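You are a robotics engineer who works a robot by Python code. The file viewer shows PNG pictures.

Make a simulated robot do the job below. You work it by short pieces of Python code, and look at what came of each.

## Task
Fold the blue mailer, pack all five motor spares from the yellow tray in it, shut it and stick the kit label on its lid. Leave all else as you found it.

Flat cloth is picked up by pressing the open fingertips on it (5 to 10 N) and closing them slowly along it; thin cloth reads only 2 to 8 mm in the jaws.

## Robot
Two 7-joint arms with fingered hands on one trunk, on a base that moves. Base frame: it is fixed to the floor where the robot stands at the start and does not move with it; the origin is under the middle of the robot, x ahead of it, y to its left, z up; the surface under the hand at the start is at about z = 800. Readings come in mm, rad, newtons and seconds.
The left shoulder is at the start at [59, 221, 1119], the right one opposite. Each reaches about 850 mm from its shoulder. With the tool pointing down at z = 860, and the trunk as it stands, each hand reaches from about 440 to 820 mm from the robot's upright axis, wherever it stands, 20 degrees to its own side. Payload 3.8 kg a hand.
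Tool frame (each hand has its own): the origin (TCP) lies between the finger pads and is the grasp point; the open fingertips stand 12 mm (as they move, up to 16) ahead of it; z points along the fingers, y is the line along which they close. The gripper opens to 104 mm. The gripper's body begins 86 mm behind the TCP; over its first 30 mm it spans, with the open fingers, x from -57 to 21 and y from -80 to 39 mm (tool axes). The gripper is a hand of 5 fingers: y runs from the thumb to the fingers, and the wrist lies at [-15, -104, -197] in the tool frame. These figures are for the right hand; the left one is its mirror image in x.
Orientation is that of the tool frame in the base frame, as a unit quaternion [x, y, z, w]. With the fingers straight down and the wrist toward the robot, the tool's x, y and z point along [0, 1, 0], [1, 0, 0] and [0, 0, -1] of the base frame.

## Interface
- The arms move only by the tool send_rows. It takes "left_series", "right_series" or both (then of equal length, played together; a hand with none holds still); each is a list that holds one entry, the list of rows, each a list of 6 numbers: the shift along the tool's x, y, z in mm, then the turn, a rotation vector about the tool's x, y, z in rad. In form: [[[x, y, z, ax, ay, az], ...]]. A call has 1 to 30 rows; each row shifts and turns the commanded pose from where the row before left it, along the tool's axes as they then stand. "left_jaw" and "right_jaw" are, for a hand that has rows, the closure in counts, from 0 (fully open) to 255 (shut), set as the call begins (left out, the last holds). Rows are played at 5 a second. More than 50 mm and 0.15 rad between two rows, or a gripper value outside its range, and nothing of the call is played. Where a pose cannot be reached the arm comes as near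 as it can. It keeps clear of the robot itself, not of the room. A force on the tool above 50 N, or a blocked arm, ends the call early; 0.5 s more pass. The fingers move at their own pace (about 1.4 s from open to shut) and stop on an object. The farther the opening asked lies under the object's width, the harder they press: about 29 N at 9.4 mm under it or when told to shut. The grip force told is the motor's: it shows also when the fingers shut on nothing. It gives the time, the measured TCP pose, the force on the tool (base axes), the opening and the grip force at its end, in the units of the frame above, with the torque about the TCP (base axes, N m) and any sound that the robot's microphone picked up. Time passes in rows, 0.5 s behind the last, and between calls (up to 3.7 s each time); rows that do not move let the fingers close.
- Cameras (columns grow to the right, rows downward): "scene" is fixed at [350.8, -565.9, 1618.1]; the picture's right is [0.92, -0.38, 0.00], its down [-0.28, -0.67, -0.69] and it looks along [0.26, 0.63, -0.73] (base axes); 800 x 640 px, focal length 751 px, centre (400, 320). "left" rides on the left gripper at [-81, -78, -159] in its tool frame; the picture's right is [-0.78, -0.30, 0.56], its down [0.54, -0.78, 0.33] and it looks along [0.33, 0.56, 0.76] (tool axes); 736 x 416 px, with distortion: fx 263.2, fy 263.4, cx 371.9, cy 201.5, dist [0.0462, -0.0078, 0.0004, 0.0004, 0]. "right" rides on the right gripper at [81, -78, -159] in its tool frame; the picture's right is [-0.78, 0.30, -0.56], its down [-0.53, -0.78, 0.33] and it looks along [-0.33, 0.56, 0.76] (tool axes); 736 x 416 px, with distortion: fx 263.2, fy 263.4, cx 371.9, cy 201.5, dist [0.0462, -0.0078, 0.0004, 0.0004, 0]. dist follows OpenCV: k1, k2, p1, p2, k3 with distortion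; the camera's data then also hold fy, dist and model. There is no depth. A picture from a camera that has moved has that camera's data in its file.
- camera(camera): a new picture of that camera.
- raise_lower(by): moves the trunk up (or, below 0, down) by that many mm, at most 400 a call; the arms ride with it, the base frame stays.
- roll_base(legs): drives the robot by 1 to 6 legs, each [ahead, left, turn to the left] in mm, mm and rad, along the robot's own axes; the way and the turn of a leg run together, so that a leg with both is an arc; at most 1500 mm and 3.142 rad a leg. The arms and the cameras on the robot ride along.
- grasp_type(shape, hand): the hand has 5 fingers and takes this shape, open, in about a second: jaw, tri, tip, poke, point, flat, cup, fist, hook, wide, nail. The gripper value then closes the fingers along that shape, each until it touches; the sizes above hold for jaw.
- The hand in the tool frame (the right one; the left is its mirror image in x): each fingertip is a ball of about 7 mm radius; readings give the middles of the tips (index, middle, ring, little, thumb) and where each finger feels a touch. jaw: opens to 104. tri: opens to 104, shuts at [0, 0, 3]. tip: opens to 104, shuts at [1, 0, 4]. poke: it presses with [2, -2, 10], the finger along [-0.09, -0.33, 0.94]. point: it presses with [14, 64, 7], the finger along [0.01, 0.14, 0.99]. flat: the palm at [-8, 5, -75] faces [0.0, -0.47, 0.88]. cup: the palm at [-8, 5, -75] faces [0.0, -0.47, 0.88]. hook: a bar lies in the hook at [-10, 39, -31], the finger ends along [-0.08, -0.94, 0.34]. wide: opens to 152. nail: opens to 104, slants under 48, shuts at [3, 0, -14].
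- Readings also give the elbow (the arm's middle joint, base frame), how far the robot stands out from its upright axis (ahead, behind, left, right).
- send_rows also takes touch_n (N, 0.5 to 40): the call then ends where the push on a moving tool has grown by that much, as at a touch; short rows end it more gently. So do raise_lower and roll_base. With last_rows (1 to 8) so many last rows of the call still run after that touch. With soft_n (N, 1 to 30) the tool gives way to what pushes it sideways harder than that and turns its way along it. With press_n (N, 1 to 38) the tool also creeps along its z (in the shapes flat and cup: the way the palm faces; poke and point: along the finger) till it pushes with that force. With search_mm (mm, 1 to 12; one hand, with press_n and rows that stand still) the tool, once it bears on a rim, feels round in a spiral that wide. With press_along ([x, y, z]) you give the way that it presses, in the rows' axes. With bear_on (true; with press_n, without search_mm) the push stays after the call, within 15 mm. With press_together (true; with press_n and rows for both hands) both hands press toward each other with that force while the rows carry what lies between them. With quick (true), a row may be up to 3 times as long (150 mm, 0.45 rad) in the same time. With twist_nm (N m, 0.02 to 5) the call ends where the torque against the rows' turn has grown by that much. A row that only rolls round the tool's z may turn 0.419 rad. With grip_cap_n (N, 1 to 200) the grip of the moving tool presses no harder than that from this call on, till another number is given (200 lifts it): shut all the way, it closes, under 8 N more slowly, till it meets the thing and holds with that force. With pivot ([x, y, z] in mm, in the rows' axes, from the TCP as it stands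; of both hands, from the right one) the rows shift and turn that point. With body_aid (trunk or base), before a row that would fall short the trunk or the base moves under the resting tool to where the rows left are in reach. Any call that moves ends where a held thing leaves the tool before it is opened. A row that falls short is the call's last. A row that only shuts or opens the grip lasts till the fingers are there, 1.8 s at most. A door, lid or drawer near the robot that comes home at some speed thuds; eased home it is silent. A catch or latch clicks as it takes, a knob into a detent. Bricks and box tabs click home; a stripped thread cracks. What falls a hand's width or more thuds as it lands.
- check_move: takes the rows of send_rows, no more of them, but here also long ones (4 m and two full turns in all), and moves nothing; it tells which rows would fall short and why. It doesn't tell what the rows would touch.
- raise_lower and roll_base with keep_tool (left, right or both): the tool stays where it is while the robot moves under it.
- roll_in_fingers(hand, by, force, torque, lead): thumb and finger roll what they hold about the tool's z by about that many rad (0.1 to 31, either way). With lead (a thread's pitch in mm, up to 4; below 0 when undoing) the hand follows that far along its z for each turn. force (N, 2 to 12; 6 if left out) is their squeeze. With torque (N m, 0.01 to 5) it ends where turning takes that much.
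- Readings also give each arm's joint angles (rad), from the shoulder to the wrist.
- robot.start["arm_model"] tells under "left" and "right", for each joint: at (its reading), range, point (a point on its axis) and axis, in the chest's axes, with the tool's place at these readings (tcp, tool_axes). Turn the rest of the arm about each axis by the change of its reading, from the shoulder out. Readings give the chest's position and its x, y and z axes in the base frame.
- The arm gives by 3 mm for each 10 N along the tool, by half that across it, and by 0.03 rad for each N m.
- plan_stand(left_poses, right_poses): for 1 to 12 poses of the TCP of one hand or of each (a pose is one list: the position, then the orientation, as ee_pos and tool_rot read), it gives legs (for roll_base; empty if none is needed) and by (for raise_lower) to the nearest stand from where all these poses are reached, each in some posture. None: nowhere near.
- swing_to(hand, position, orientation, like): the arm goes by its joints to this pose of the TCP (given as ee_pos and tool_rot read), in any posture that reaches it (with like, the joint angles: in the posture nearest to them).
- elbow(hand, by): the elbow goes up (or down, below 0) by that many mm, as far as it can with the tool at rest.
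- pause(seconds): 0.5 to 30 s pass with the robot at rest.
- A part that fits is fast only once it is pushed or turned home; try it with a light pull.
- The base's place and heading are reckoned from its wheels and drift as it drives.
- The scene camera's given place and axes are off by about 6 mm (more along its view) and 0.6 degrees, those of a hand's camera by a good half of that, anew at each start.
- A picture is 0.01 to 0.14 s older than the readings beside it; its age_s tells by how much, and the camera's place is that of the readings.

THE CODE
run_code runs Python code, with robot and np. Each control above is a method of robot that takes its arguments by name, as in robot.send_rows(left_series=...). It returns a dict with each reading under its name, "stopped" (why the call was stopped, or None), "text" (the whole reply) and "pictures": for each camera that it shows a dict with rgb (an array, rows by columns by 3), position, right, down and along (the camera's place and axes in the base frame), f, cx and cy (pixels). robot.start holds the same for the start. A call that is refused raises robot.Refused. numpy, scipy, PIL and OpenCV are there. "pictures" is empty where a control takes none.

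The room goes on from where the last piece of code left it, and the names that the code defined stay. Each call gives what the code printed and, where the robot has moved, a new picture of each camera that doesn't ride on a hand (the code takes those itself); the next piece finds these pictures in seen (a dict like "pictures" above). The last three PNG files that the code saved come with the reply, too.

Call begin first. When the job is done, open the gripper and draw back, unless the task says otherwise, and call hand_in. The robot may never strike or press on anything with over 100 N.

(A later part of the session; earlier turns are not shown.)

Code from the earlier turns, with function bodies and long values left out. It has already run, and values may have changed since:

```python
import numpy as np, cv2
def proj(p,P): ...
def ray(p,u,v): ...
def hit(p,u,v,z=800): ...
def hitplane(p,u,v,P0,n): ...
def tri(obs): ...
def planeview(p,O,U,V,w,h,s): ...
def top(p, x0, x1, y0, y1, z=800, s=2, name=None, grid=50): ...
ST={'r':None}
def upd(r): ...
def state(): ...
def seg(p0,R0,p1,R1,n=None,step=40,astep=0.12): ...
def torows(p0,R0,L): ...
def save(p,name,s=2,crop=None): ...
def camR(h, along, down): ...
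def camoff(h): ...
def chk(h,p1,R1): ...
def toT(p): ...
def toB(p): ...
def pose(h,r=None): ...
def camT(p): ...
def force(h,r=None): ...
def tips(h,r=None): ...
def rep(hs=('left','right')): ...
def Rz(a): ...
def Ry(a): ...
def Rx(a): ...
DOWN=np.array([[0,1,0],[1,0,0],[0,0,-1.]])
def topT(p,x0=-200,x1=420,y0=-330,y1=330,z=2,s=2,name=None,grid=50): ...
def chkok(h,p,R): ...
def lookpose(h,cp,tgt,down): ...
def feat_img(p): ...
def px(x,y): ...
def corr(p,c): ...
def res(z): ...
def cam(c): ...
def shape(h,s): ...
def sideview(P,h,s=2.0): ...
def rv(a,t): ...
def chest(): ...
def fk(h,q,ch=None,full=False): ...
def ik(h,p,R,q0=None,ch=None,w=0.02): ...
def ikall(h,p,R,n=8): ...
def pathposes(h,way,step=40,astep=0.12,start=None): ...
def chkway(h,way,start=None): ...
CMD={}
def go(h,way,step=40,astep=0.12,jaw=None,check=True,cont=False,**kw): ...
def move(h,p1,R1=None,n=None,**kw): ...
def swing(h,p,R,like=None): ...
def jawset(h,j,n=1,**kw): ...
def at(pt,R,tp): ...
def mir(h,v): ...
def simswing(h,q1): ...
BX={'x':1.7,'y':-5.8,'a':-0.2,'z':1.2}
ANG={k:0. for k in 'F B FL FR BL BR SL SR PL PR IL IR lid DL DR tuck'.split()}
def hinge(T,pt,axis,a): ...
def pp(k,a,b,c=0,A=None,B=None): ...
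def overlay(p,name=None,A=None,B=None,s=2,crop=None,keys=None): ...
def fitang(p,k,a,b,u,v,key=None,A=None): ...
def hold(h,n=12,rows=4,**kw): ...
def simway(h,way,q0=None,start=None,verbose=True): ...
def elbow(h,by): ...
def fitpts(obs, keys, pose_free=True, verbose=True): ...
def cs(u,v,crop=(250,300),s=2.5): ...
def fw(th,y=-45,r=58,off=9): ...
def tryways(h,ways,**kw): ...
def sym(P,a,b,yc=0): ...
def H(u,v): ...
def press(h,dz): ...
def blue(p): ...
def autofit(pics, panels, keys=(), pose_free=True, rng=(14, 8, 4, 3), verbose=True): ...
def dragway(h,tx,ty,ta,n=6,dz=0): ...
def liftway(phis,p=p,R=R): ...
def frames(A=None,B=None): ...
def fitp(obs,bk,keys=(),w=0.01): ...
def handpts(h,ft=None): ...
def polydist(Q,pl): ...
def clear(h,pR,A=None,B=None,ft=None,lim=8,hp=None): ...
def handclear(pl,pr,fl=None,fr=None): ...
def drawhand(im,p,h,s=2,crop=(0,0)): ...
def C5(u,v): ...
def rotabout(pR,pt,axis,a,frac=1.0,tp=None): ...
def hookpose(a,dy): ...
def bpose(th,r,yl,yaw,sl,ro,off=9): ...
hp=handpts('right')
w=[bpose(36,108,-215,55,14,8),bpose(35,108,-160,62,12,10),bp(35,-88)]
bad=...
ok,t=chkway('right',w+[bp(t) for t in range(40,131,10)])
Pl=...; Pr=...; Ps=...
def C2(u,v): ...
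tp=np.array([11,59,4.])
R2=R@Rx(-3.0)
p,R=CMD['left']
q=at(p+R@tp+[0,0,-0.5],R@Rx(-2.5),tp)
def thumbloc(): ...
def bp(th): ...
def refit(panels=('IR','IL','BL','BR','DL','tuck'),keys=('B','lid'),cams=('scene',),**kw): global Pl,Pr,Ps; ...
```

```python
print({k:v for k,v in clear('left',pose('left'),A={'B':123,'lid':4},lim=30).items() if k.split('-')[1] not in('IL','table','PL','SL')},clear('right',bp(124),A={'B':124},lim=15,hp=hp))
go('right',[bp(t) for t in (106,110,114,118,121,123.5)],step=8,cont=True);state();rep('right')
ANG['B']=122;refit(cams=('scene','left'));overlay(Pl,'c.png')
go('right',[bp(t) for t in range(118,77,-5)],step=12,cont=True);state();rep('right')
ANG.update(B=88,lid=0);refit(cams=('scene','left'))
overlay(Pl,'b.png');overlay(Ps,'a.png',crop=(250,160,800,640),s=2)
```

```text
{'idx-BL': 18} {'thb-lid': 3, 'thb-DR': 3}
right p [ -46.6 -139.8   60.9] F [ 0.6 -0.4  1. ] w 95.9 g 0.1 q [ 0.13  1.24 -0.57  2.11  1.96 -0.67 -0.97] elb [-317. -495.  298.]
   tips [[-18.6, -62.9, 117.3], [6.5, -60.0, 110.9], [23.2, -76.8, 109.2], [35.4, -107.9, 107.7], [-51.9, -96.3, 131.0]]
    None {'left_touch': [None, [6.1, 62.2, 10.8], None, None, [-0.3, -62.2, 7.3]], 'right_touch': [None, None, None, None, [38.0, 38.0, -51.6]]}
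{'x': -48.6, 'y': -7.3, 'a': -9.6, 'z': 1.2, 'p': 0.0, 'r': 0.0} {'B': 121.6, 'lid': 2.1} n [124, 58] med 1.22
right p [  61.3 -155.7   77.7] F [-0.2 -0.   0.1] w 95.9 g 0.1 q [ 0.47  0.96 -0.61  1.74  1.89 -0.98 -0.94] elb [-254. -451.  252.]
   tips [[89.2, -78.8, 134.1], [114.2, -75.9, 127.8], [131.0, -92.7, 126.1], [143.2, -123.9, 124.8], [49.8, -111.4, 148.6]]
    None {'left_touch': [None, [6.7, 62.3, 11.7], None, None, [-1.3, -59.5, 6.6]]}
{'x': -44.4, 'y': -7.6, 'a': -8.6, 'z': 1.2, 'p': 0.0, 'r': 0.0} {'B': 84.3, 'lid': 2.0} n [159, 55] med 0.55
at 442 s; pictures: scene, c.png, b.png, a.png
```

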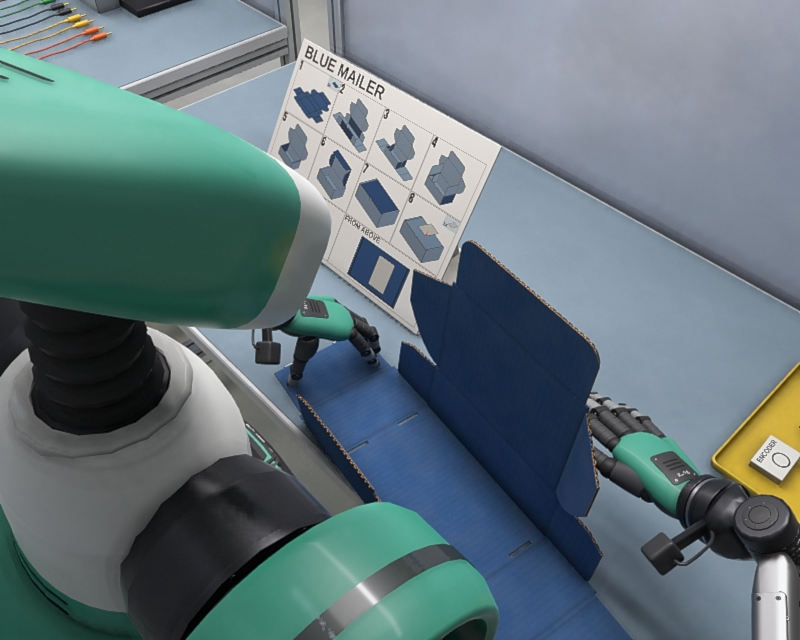

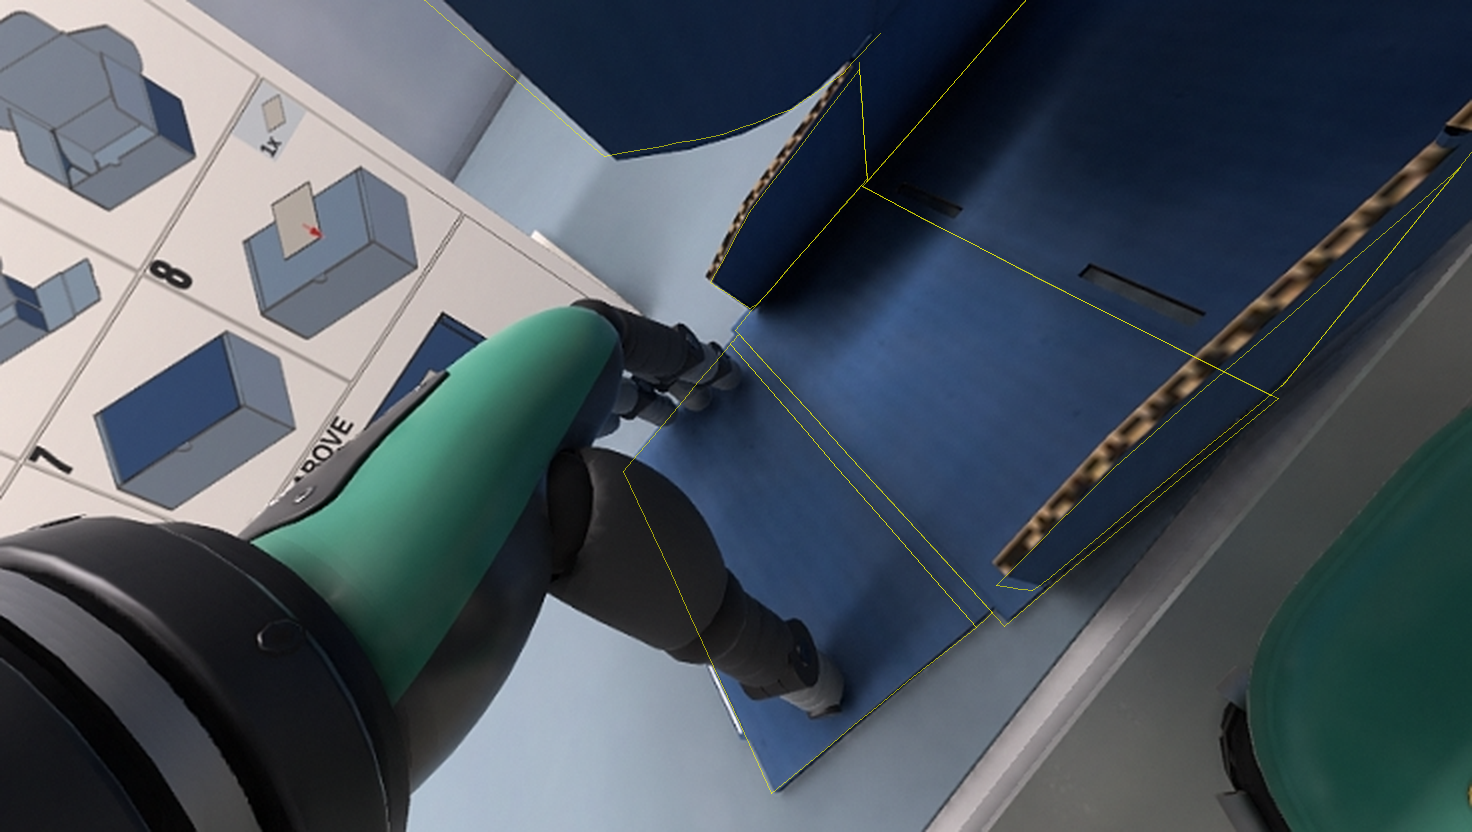

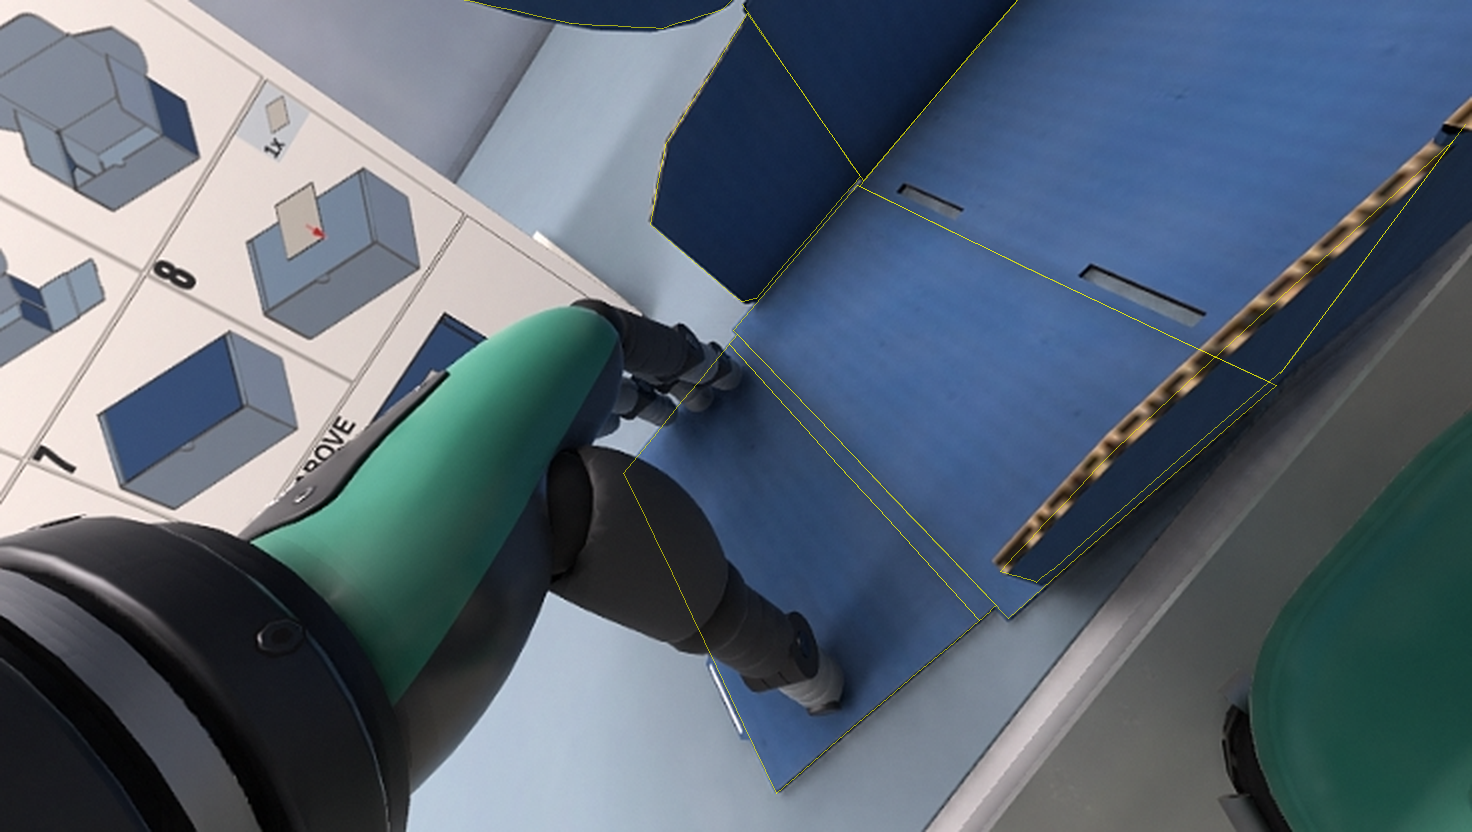

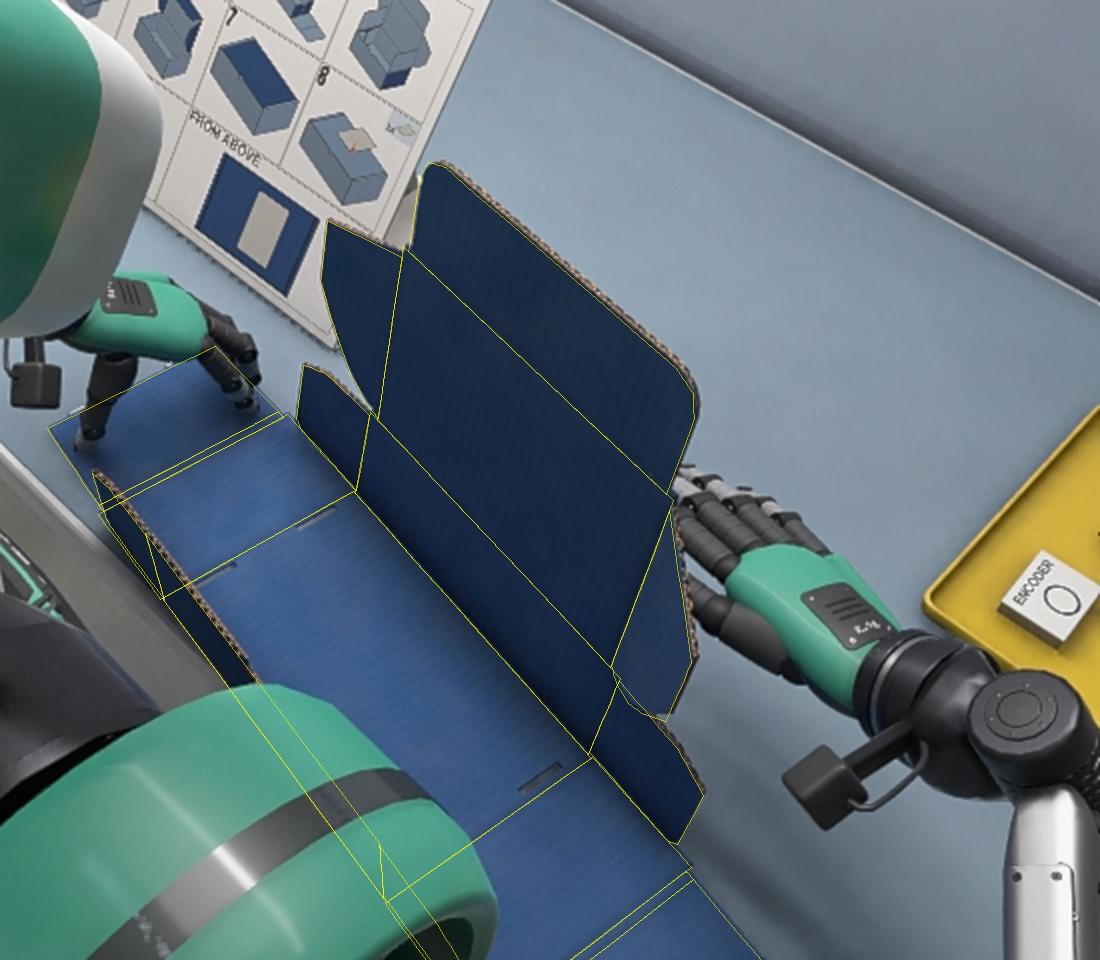

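```python
go('right',[bp(t) for t in (85,92,100,106,112,118,123,126,129)],step=10,cont=True);state();rep('right')
go('right',[bp(t) for t in range(123,77,-5)],step=12,cont=True);state()
ANG.update(B=89,lid=0);refit(cams=('scene','left'))
overlay(Pl,'b.png')
```

```text
right p [ -59.6 -136.7   53. ] F [ 1.  -0.4  0.7] w 95.9 g 0.1 q [ 0.08  1.24 -0.56  2.13  1.95 -0.64 -0.99] elb [-322. -493.  298.]
   tips [[-31.7, -59.8, 109.3], [-6.7, -56.8, 102.8], [10.1, -73.5, 101.1], [22.4, -104.7, 99.7], [-71.8, -91.6, 123.5]]
    None {'left_touch': [None, [6.7, 62.3, 11.5], None, None, [-2.1, -62.9, 6.2]], 'right_touch': [None, None, None, None, [46.9, 51.5, -42.8]]}
{'x': -43.8, 'y': -7.8, 'a': -8.3, 'z': 1.2, 'p': 0.0, 'r': 0.0} {'B': 98.2, 'lid': -30.1} n [87, 56] med 0.98
at 452 s; pictures: scene, b.png
```

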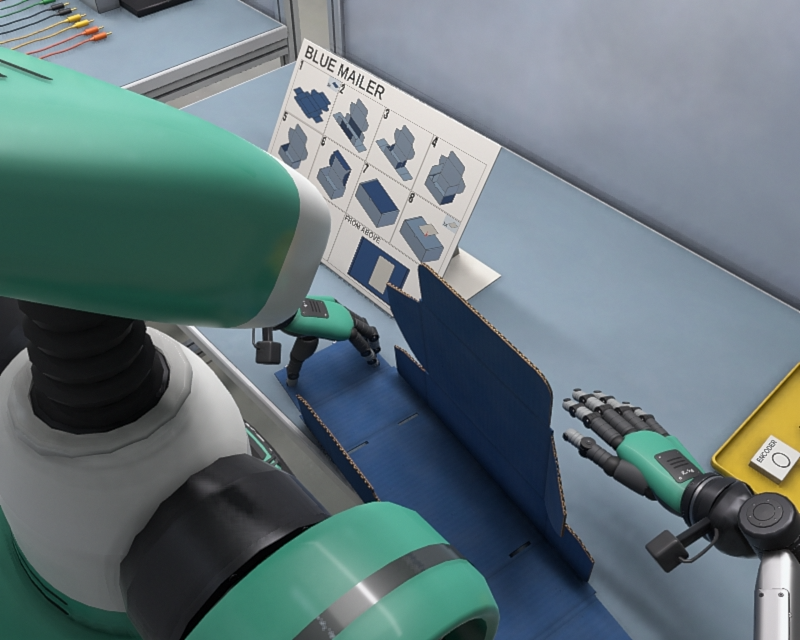

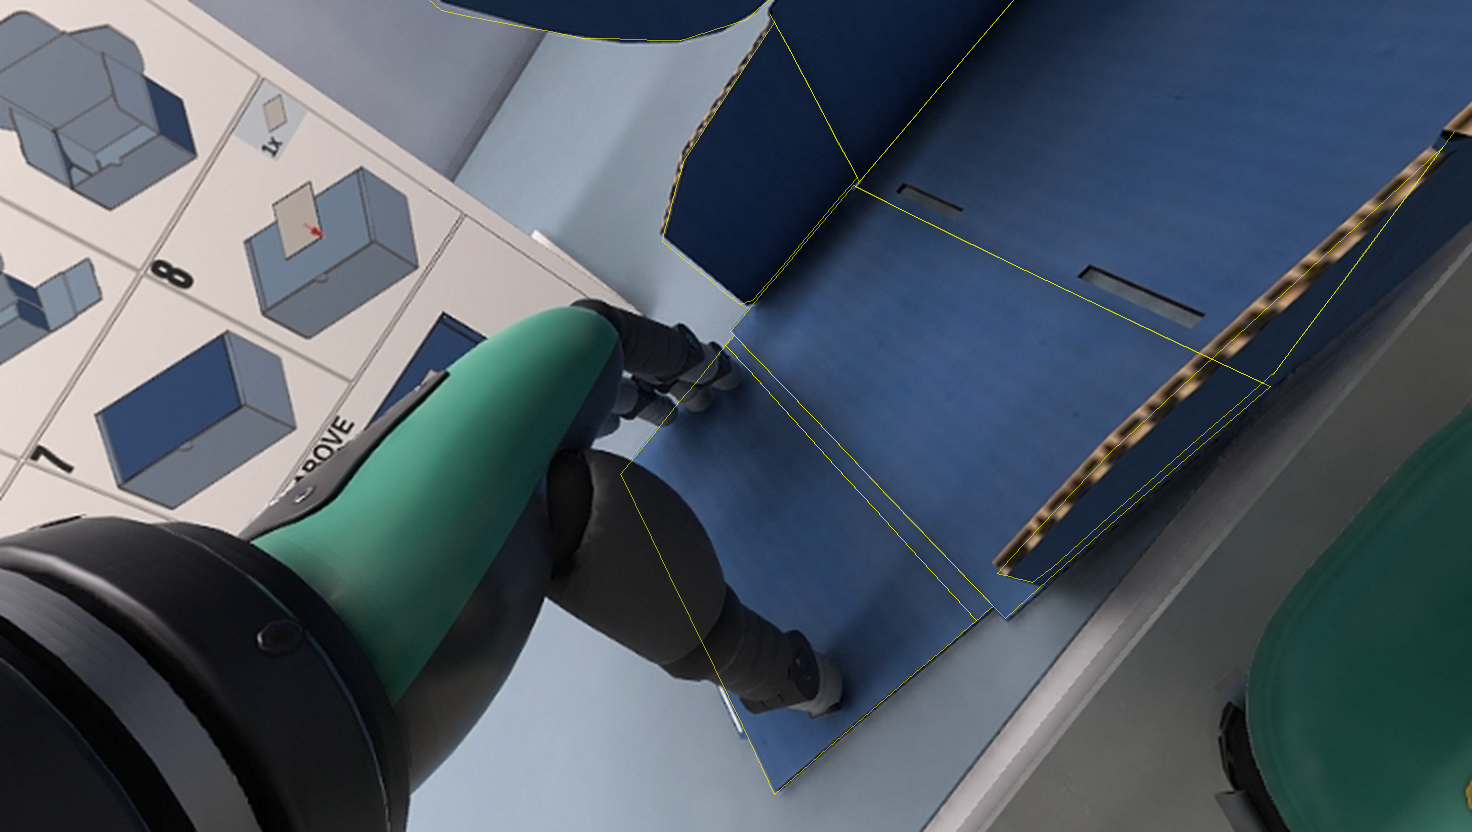

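```python
ANG.update(B=97,lid=1);autofit([Ps],['DL','tuck','BL','BR'],['B','lid'],pose_free=False,rng=(8,4,3))
FT=np.array(ST['r']['right_fingertips'][1])
def fp(th,r=190,yl=-40,off=9):
    T=frames({'B':th})['B'];t=(T@[r,yl,off,1])[:3];R=Rz(25)@Ry(20)@Ry(-32)@DOWN
    return (t-R@FT,R)
w=[bpose(78,152,-250,62,14,10),at([-40,-270,190],Rz(50)@Ry(-12)@DOWN,FT),at([-60,-130,200],Rz(35)@Ry(-12)@DOWN,FT),fp(108)]
def vet(h,w,lim=6,A=None,hp=None,step=15,skip=()):
    hp=hp or handpts(h);bad=99
    for q in pathposes(h,w,step=step):
        c={k:v for k,v in clear(h,q,lim=lim,hp=hp,A=A).items() if not any(s in k for s in skip)}
        if c: print('  ',q[0].round(),c);bad=min(bad,min(c.values()))
    ok,t=chkway(h,w)
    if not ok: print(t)
    return ok and bad>=1
print(vet('right',w));print(chkway('right',w+[fp(t) for t in (90,70,55)]))
simway('right',w);
```

```text
{'x': -43.8, 'y': -7.8, 'a': -8.7, 'z': 1.2, 'p': 0.0, 'r': 0.0} {'B': 96.8, 'lid': 1.3} n [116] med 0.52
   [-133. -245.  156.] {'mid-DR': 2}
   [-136. -232.  157.] {'mid-DR': -6}
   [-139. -218.  157.] {'mid-DR': -2, 'ring-DR': 6}
   [-142. -205.  158.] {'ring-DR': -2}
   [-145. -191.  159.] {'ring-DR': -2}
   [-146. -164.  157.] {'lit-DR': 6}
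   [-145. -150.  154.] {'lit-DR': 5}
right hand would fall short: row 9, 10, 11, 12, 13, 14, 15 (row 9: joint 4 at its end (1 is at the shoulder); short by 6.0 mm and 0.017 rad; the last pose is in reach with the trunk moved by 150.0 mm; with body_aid the robot looks for a place from which the rows are in reach)
False
(False, 'right hand would fall short: row 9, 10, 11, 12, 13, 14, 15 (row 9: joint 4 at its end (1 is at the shoulder); short by 6.0 mm and 0.017 rad; another posture of the arm reaches the last pose; with body_aid the robot looks for a place from which the rows are in reach)')
[  59. -212.   78.] [ 0.23  0.87 -0.23  1.73  1.77 -1.17 -0.95] 0.0 0.78 [-290. -443.  218.]
[  49. -267.   79.] [ 0.1   0.91 -0.06  1.72  1.81 -1.2  -1.01] 0.0 0.8 [-315. -454.  226.]
[  39. -321.   80.] [-0.02  0.93  0.1   1.68  1.85 -1.25 -1.07] 0.0 0.76 [-335. -461.  232.]
[ -12. -327.  103.] [-0.33  0.85  0.44  1.94  1.75 -1.28 -0.98] 0.0 0.57 [-396. -451.  227.]
[ -62. -333.  127.] [-0.5   0.67  0.69  2.17  1.65 -1.39 -0.92] 0.0 0.34 [-447. -419.  211.]
[-113. -339.  150.] [-0.62  0.49  0.91  2.36  1.64 -1.49 -0.92] 0.1 0.15 [-491. -381.  205.]
[-125. -285.  153.] [-0.64  0.39  0.84  2.5   1.57 -1.47 -0.8 ] 19.7 0.01 [-503. -355.  195.]
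[-136. -232.  157.] [-0.62  0.4   0.72  2.5   1.62 -1.45 -0.71] 72.8 0.01 [-498. -355.  192.]
[-148. -178.  160.] [-0.59  0.44  0.55  2.5   1.62 -1.41 -0.6 ] 122.3 0.01 [-488. -362.  189.]
[-142. -129.  150.] [-0.44  0.67  0.25  2.5   1.43 -1.29 -0.27] 144.5 0.01 [-434. -409.  196.]
[-136.  -81.  139.] [ 1.73  0.45 -1.88  2.5   1.01 -1.71  1.69] 134.8 0.01 [ -72. -329.  419.]
at 454 s; pictures: scene
```

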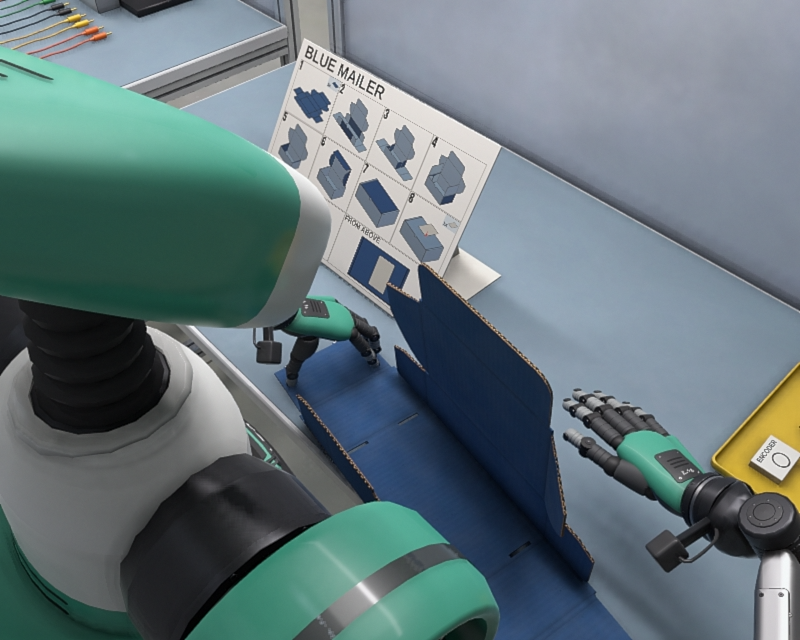

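```python
go('right',[bpose(78,152,-250,62,14,10),([20,-340,120],Rz(70)@Ry(-20)@DOWN)]);shape('right','point');state();print(ST['r']['right_fingertips'])
PT=np.array(ST['r']['right_fingertips'][0]);hp=handpts('right')
def ppose(panel,a,b,c,yaw,pitch,roll=0,A=None,h='right'):
    t=pp(panel,a,b,c,A);m=1 if h=='right' else -1
    R=Rz(m*yaw)@Ry(-pitch)@Rx(m*roll)@DOWN;return (t-R@mir(h,PT),R)
def fp(th,b=-48,c=9): return ppose('DR',85,b,c,62,30,A={'B':th})
w=[fp(104,-125,20),fp(104,-48,12)]
if vet('right',w):
    for t in (90,75,60): print(clear('right',fp(t),A={'B':t}))
    print(chkway('right',w+[fp(t) for t in (90,70,55)]))
```

```text
[[13.3, 62.5, -0.5], [-10.2, -6.8, -57.8], [-25.1, -9.7, -62.5], [-36.9, -9.6, -66.3], [18.2, 30.8, -27.1]]
{'idx-DR': -9}
{'idx-DR': -5}
{'idx-DR': -1}
(True, 'every row is in reach')
at 461 s; pictures: scene
```

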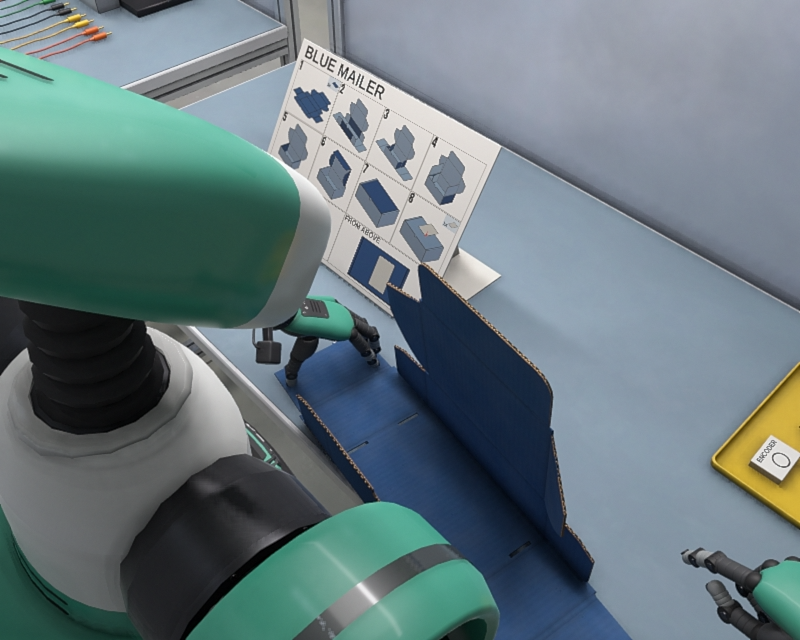

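```python
go('right',w,step=20)
def pushback(t1):
    go('right',[fp(t) for t in np.arange(100,t1-1,-5)]+[fp(t1)],step=12);state();rep('right')
    ANG['B']=t1;refit(panels=('DL','tuck','BL','BR'),cams=('scene',),pose_free=False,rng=(25,14,8,4,3))
    go('right',[fp(t) for t in np.arange(t1+5,106,5)],step=12,cont=True);state()
    ANG.update(B=90,lid=0);refit(panels=('DL','tuck','BL','BR','DR'),keys=('B','lid','DR'),cams=('scene',),pose_free=False,rng=(30,20,14,8,4,3))
pushback(72)
overlay(Ps,'a.png',crop=(250,160,800,640),s=2)
```

```text
right p [  14.3 -220.   137.9] F [-0.2  0.   0. ] w 96.0 g 0.1 q [-0.3   0.93  0.22  2.09  1.91 -0.93 -1.09] elb [-382. -462.  240.]
   tips [[28.4, -165.5, 170.0], [6.8, -255.4, 184.6], [17.7, -266.7, 187.2], [27.3, -273.8, 190.6], [4.3, -199.8, 176.7]]
    None {'left_touch': [None, [7.4, 62.5, 11.9], None, None, [-3.4, -67.2, 6.9]]}
{'x': -43.8, 'y': -7.8, 'a': -8.7, 'z': 1.2, 'p': 0.0, 'r': 0.0} {'B': 75.3, 'lid': -1.4} n [125] med 0.06
{'x': -43.8, 'y': -7.8, 'a': -8.6, 'z': 1.2, 'p': 0.0, 'r': 0.0} {'B': 81.4, 'lid': -1.3, 'DR': 31.7} n [143] med 0.5
at 474 s; pictures: scene, a.png
```

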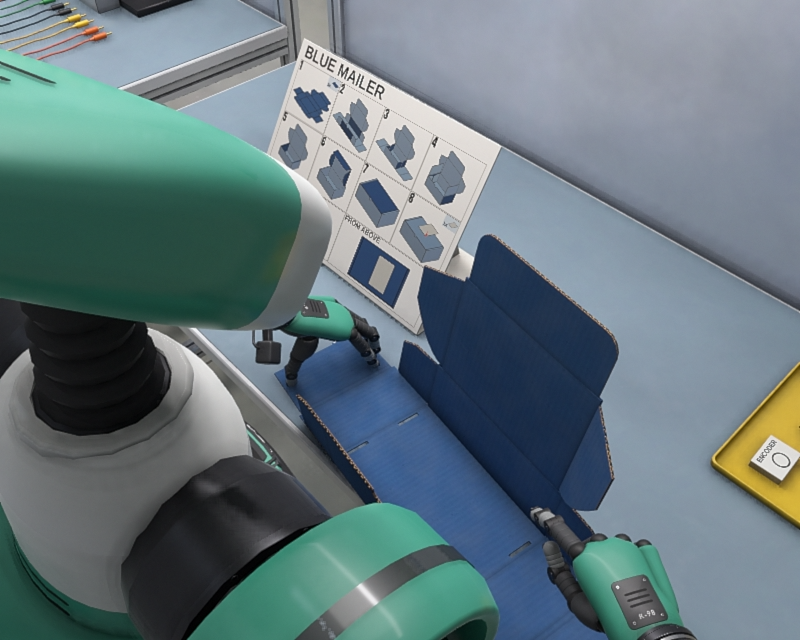

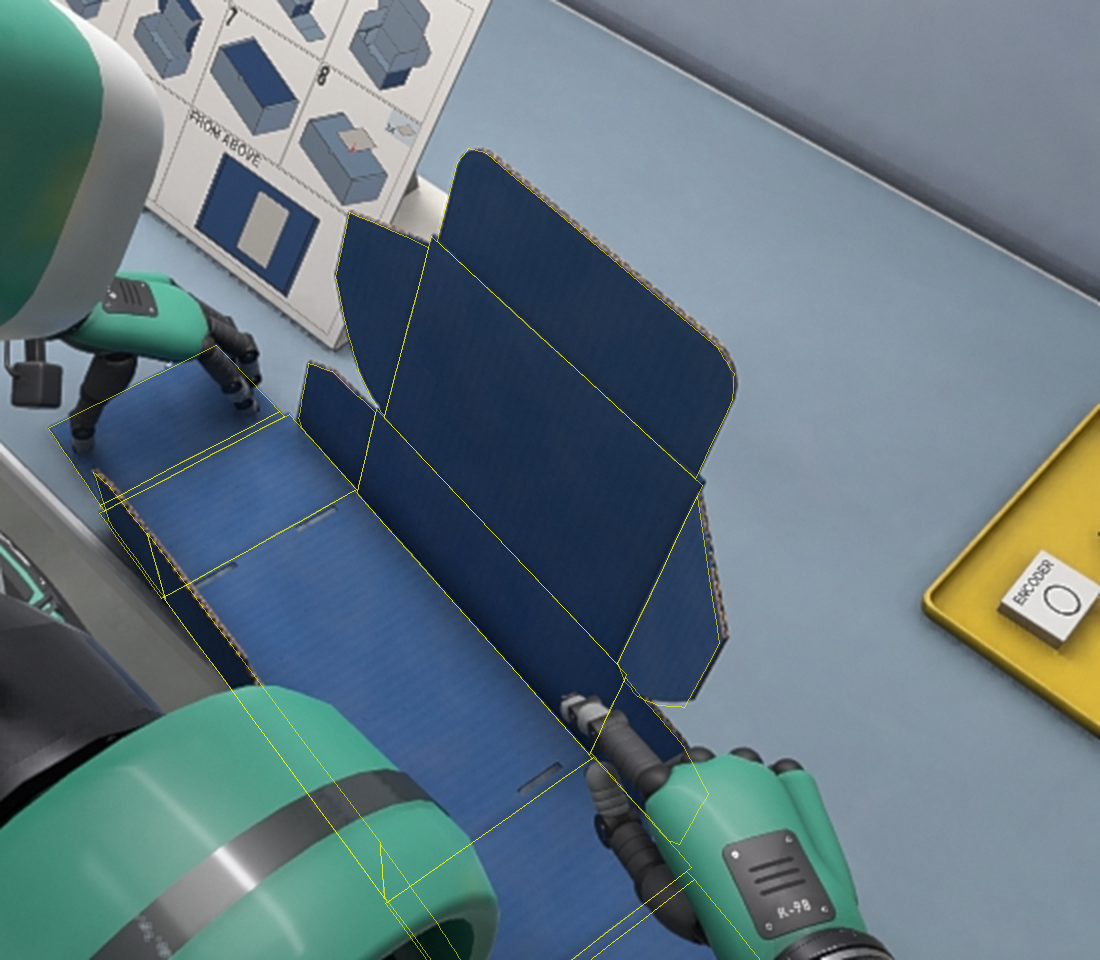

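```python
def earpose(k,phi,h,ht=24,r=54,yaw=None,pitch=28,c=-8.5):
    m=1 if k[1]=='L' else -1;a=ht*(1 if k[0]=='B' else -1)
    if yaw is None: yaw=90+(-m)*BX['a']
    return ppose(k,a,m*r,c,yaw,pitch,A={k:phi},h=h)
for phi,yaw in[(-12,78),(0,78),(30,78),(60,75),(90,70),(110,66),(125,62)]:
    q=earpose('BR',phi,'right',yaw=yaw);qq,e,m=ik('right',*q)
    print(phi,round(e),qq.round(1),clear('right',q,A={'BR':max(0,phi)},lim=10,hp=hp))
```

```text
-12 0 [ 0.1  0.7 -0.1  1.5  1.9 -1.3 -1.6] {'idx-BR': 8}
0 0 [ 0.   0.7 -0.1  1.5  1.9 -1.3 -1.6] {'idx-BR': -3}
30 0 [-0.1  0.7 -0.   1.6  1.9 -1.3 -1.6] {'idx-BR': 0}
60 0 [-0.2  0.7  0.1  1.8  1.8 -1.2 -1.5] {'idx-BR': 0}
90 0 [-0.3  0.6  0.1  1.9  1.7 -1.1 -1.4] {'idx-BR': 0}
110 0 [-0.4  0.6  0.1  2.   1.6 -1.  -1.4] {'idx-BR': 0}
125 0 [-0.4  0.5  0.   2.   1.6 -0.9 -1.3] {'idx-BR': 0}
at 474 s; pictures: none, as the robot has not moved
```

```python
YW=lambda phi: np.interp(phi,[30,125],[78,62])
w=[fp(104,-135,20),earpose('BR',-8,'right',ht=75,r=120,yaw=72),earpose('BR',-8,'right',ht=26,r=100,yaw=76),earpose('BR',-12,'right',yaw=78)]
if vet('right',w):
    go('right',w,step=20)
    go('right',[earpose('BR',t,'right',yaw=YW(t)) for t in range(-5,61,5)],step=8,cont=True);state();rep()
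    ANG.update(BR=55,B=88);refit(panels=('DL','tuck','BL','DR'),cams=('scene',),pose_free=False,rng=(30,20,14,8,4,3))
    overlay(Ps,'a.png',crop=(250,160,800,640),s=2);overlay(Pr,'b.png')
```

```text
left p [ -8.4 228.3  12.2] F [ 0.2  2.4 26.3] w 92.9 g 0.0 q [ 1.48  1.44 -2.13  2.27  0.35 -0.57  1.04] elb [-277.  502.  379.]
   tips [[41.4, 197.2, 11.3], [49.8, 213.6, 10.6], [57.6, 227.7, 14.5], [61.3, 243.0, 34.5], [-63.2, 254.6, 10.0]]
right p [ -34.5 -219.2   -1.2] F [ 0.5 -1.  -0.3] w 96.0 g 0.1 q [-0.28  0.73  0.04  1.81  1.86 -1.13 -1.53] elb [-394. -420.  194.]
   tips [[-32.1, -163.0, 28.1], [-34.6, -253.9, 46.7], [-21.8, -262.8, 49.5], [-11.0, -267.9, 52.9], [-47.7, -200.0, 37.2]]
    None {'left_touch': [None, [7.0, 62.3, 10.4], None, None, [-3.1, -66.9, 6.8]], 'right_touch': [[18.1, 67.6, 6.0], None, None, None, None]}
{'x': -43.8, 'y': -7.8, 'a': -8.3, 'z': 1.2, 'p': 0.0, 'r': 0.0} {'B': 90.3, 'lid': 0.5} n [133] med 0.49
at 485 s; pictures: scene, a.png, b.png
```

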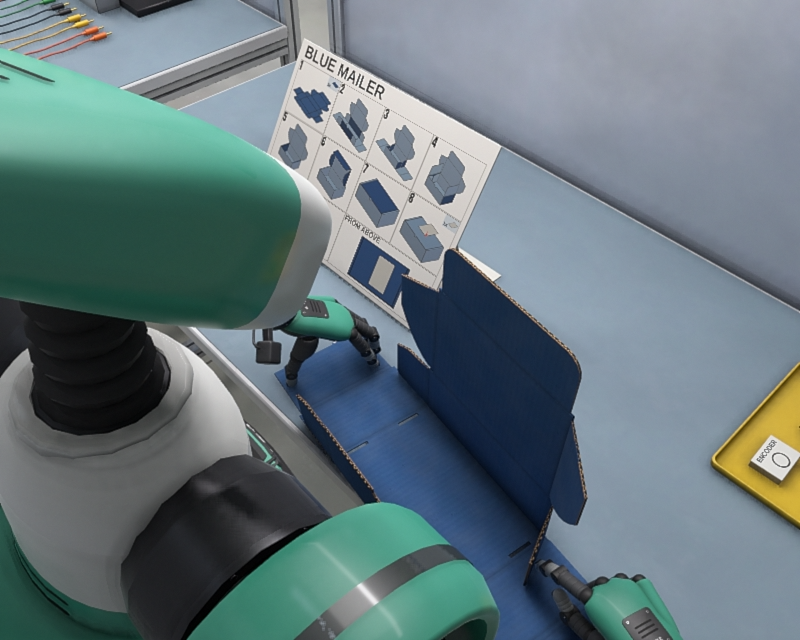

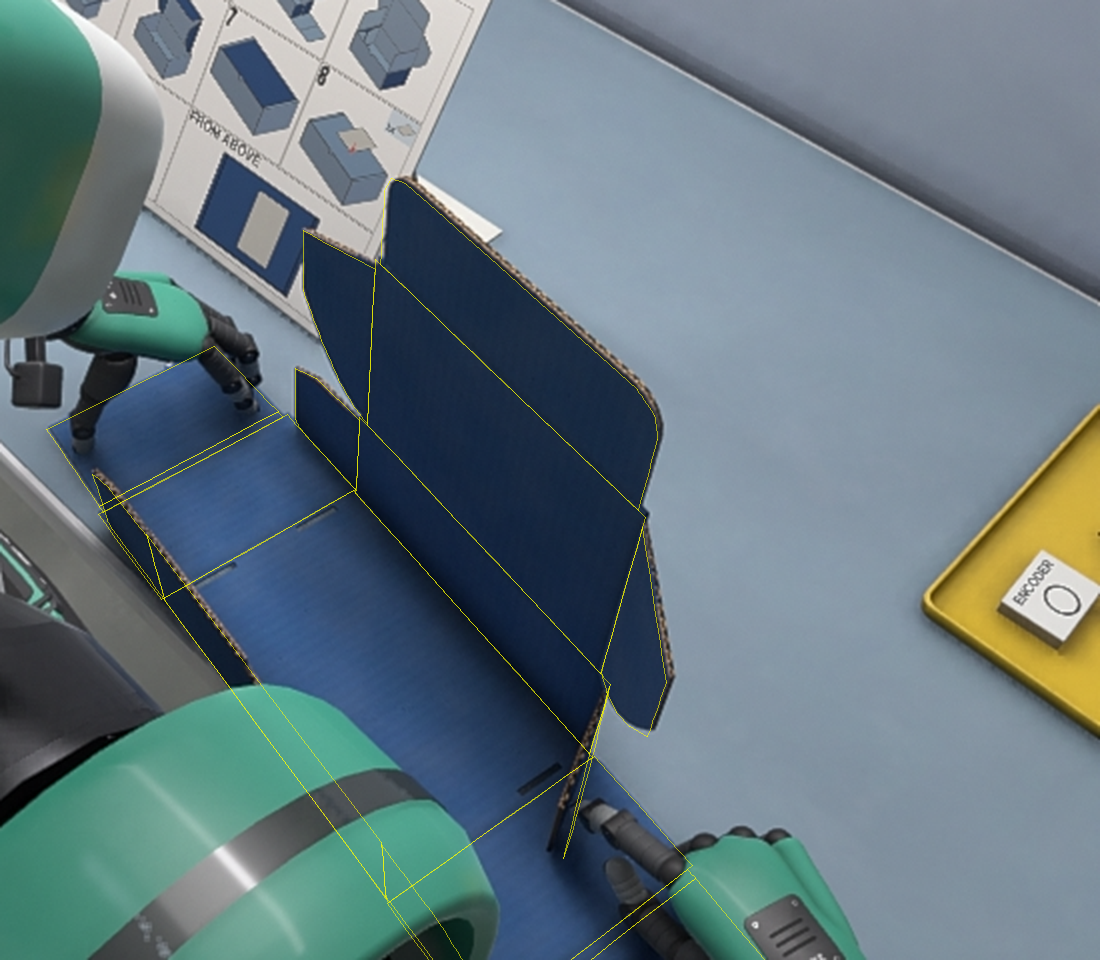

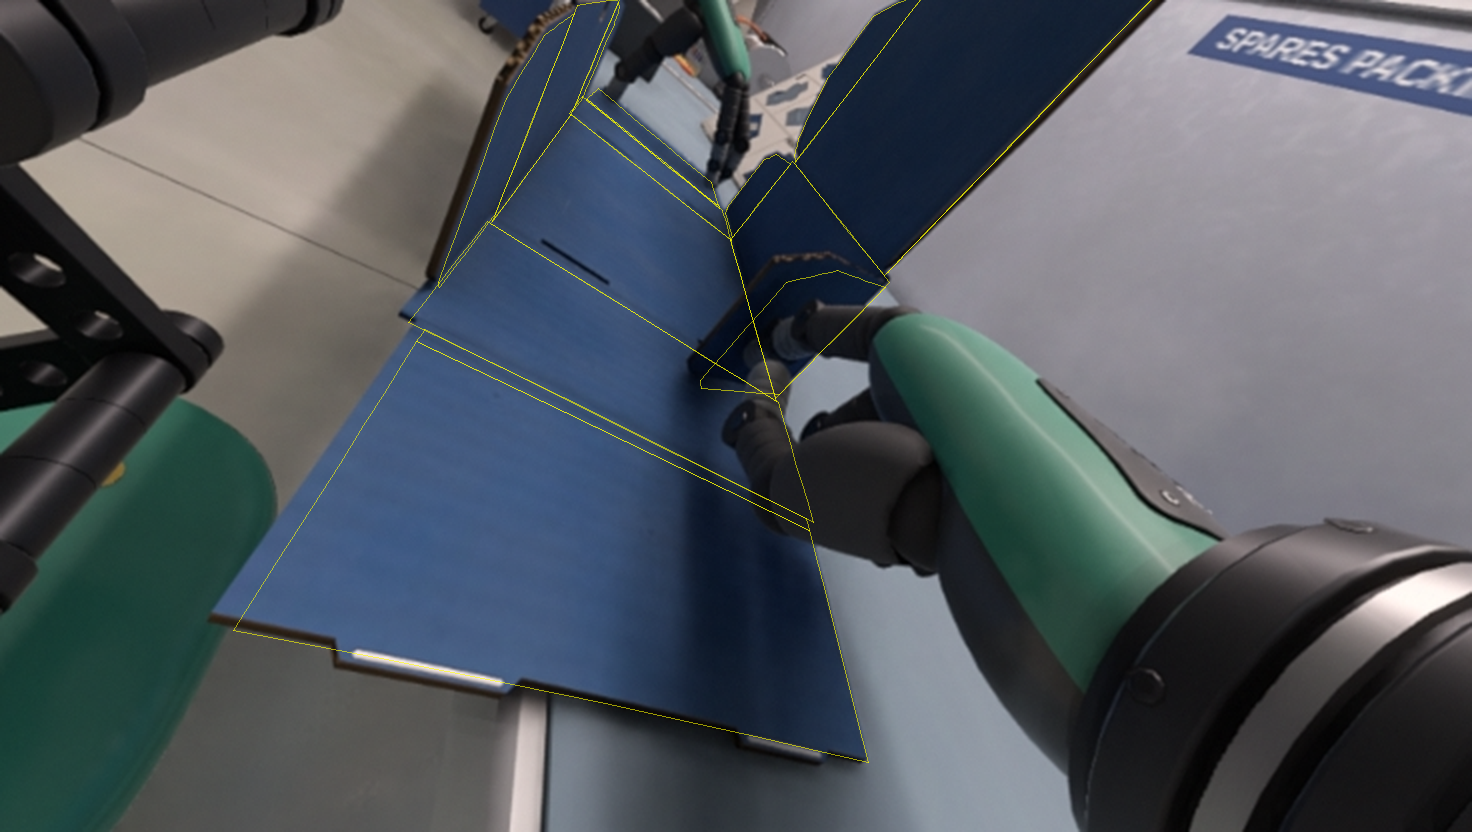

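```python
ANG['B']=88;BX['a']=-8.9
go('right',[earpose('BR',t,'right',yaw=YW(t)) for t in list(range(65,121,5))+[122]],step=8);state();rep('right')
Pa=cam('scene');Pra=cam('right')
go('right',[earpose('BR',t,'right',yaw=YW(t)) for t in range(115,59,-5)],step=10,cont=True);state()
ANG.update(BR=86,B=84);refit(panels=('DL','tuck','BL','DR'),cams=('scene',),pose_free=False,rng=(30,20,14,8,4,3))
overlay(Pa,'a.png',A={'BR':122,'B':88},crop=(400,400,700,640),s=3);overlay(Ps,'b.png',crop=(400,400,700,640),s=3);overlay(Pr,'c.png')
```

```text
right p [ -44.3 -164.4   -2.5] F [-0.7 -1.1 -0.3] w 96.0 g 0.1 q [-0.42  0.65  0.    2.02  1.67 -0.86 -1.35] elb [-430. -399.  189.]
   tips [[-31.5, -108.6, 27.2], [-50.6, -198.6, 45.3], [-39.6, -209.7, 48.1], [-29.9, -216.6, 51.5], [-53.9, -143.3, 35.9]]
    None {'left_touch': [None, [7.1, 61.8, 10.7], None, None, [-3.9, -66.0, 6.7]], 'right_touch': [[10.9, 68.8, 5.3], None, None, None, None]}
{'x': -43.8, 'y': -7.8, 'a': -8.4, 'z': 1.2, 'p': 0.0, 'r': 0.0} {'B': 88.9, 'lid': 0.8} n [136] med 0.42
at 495 s; pictures: scene, a.png, b.png, c.png
```

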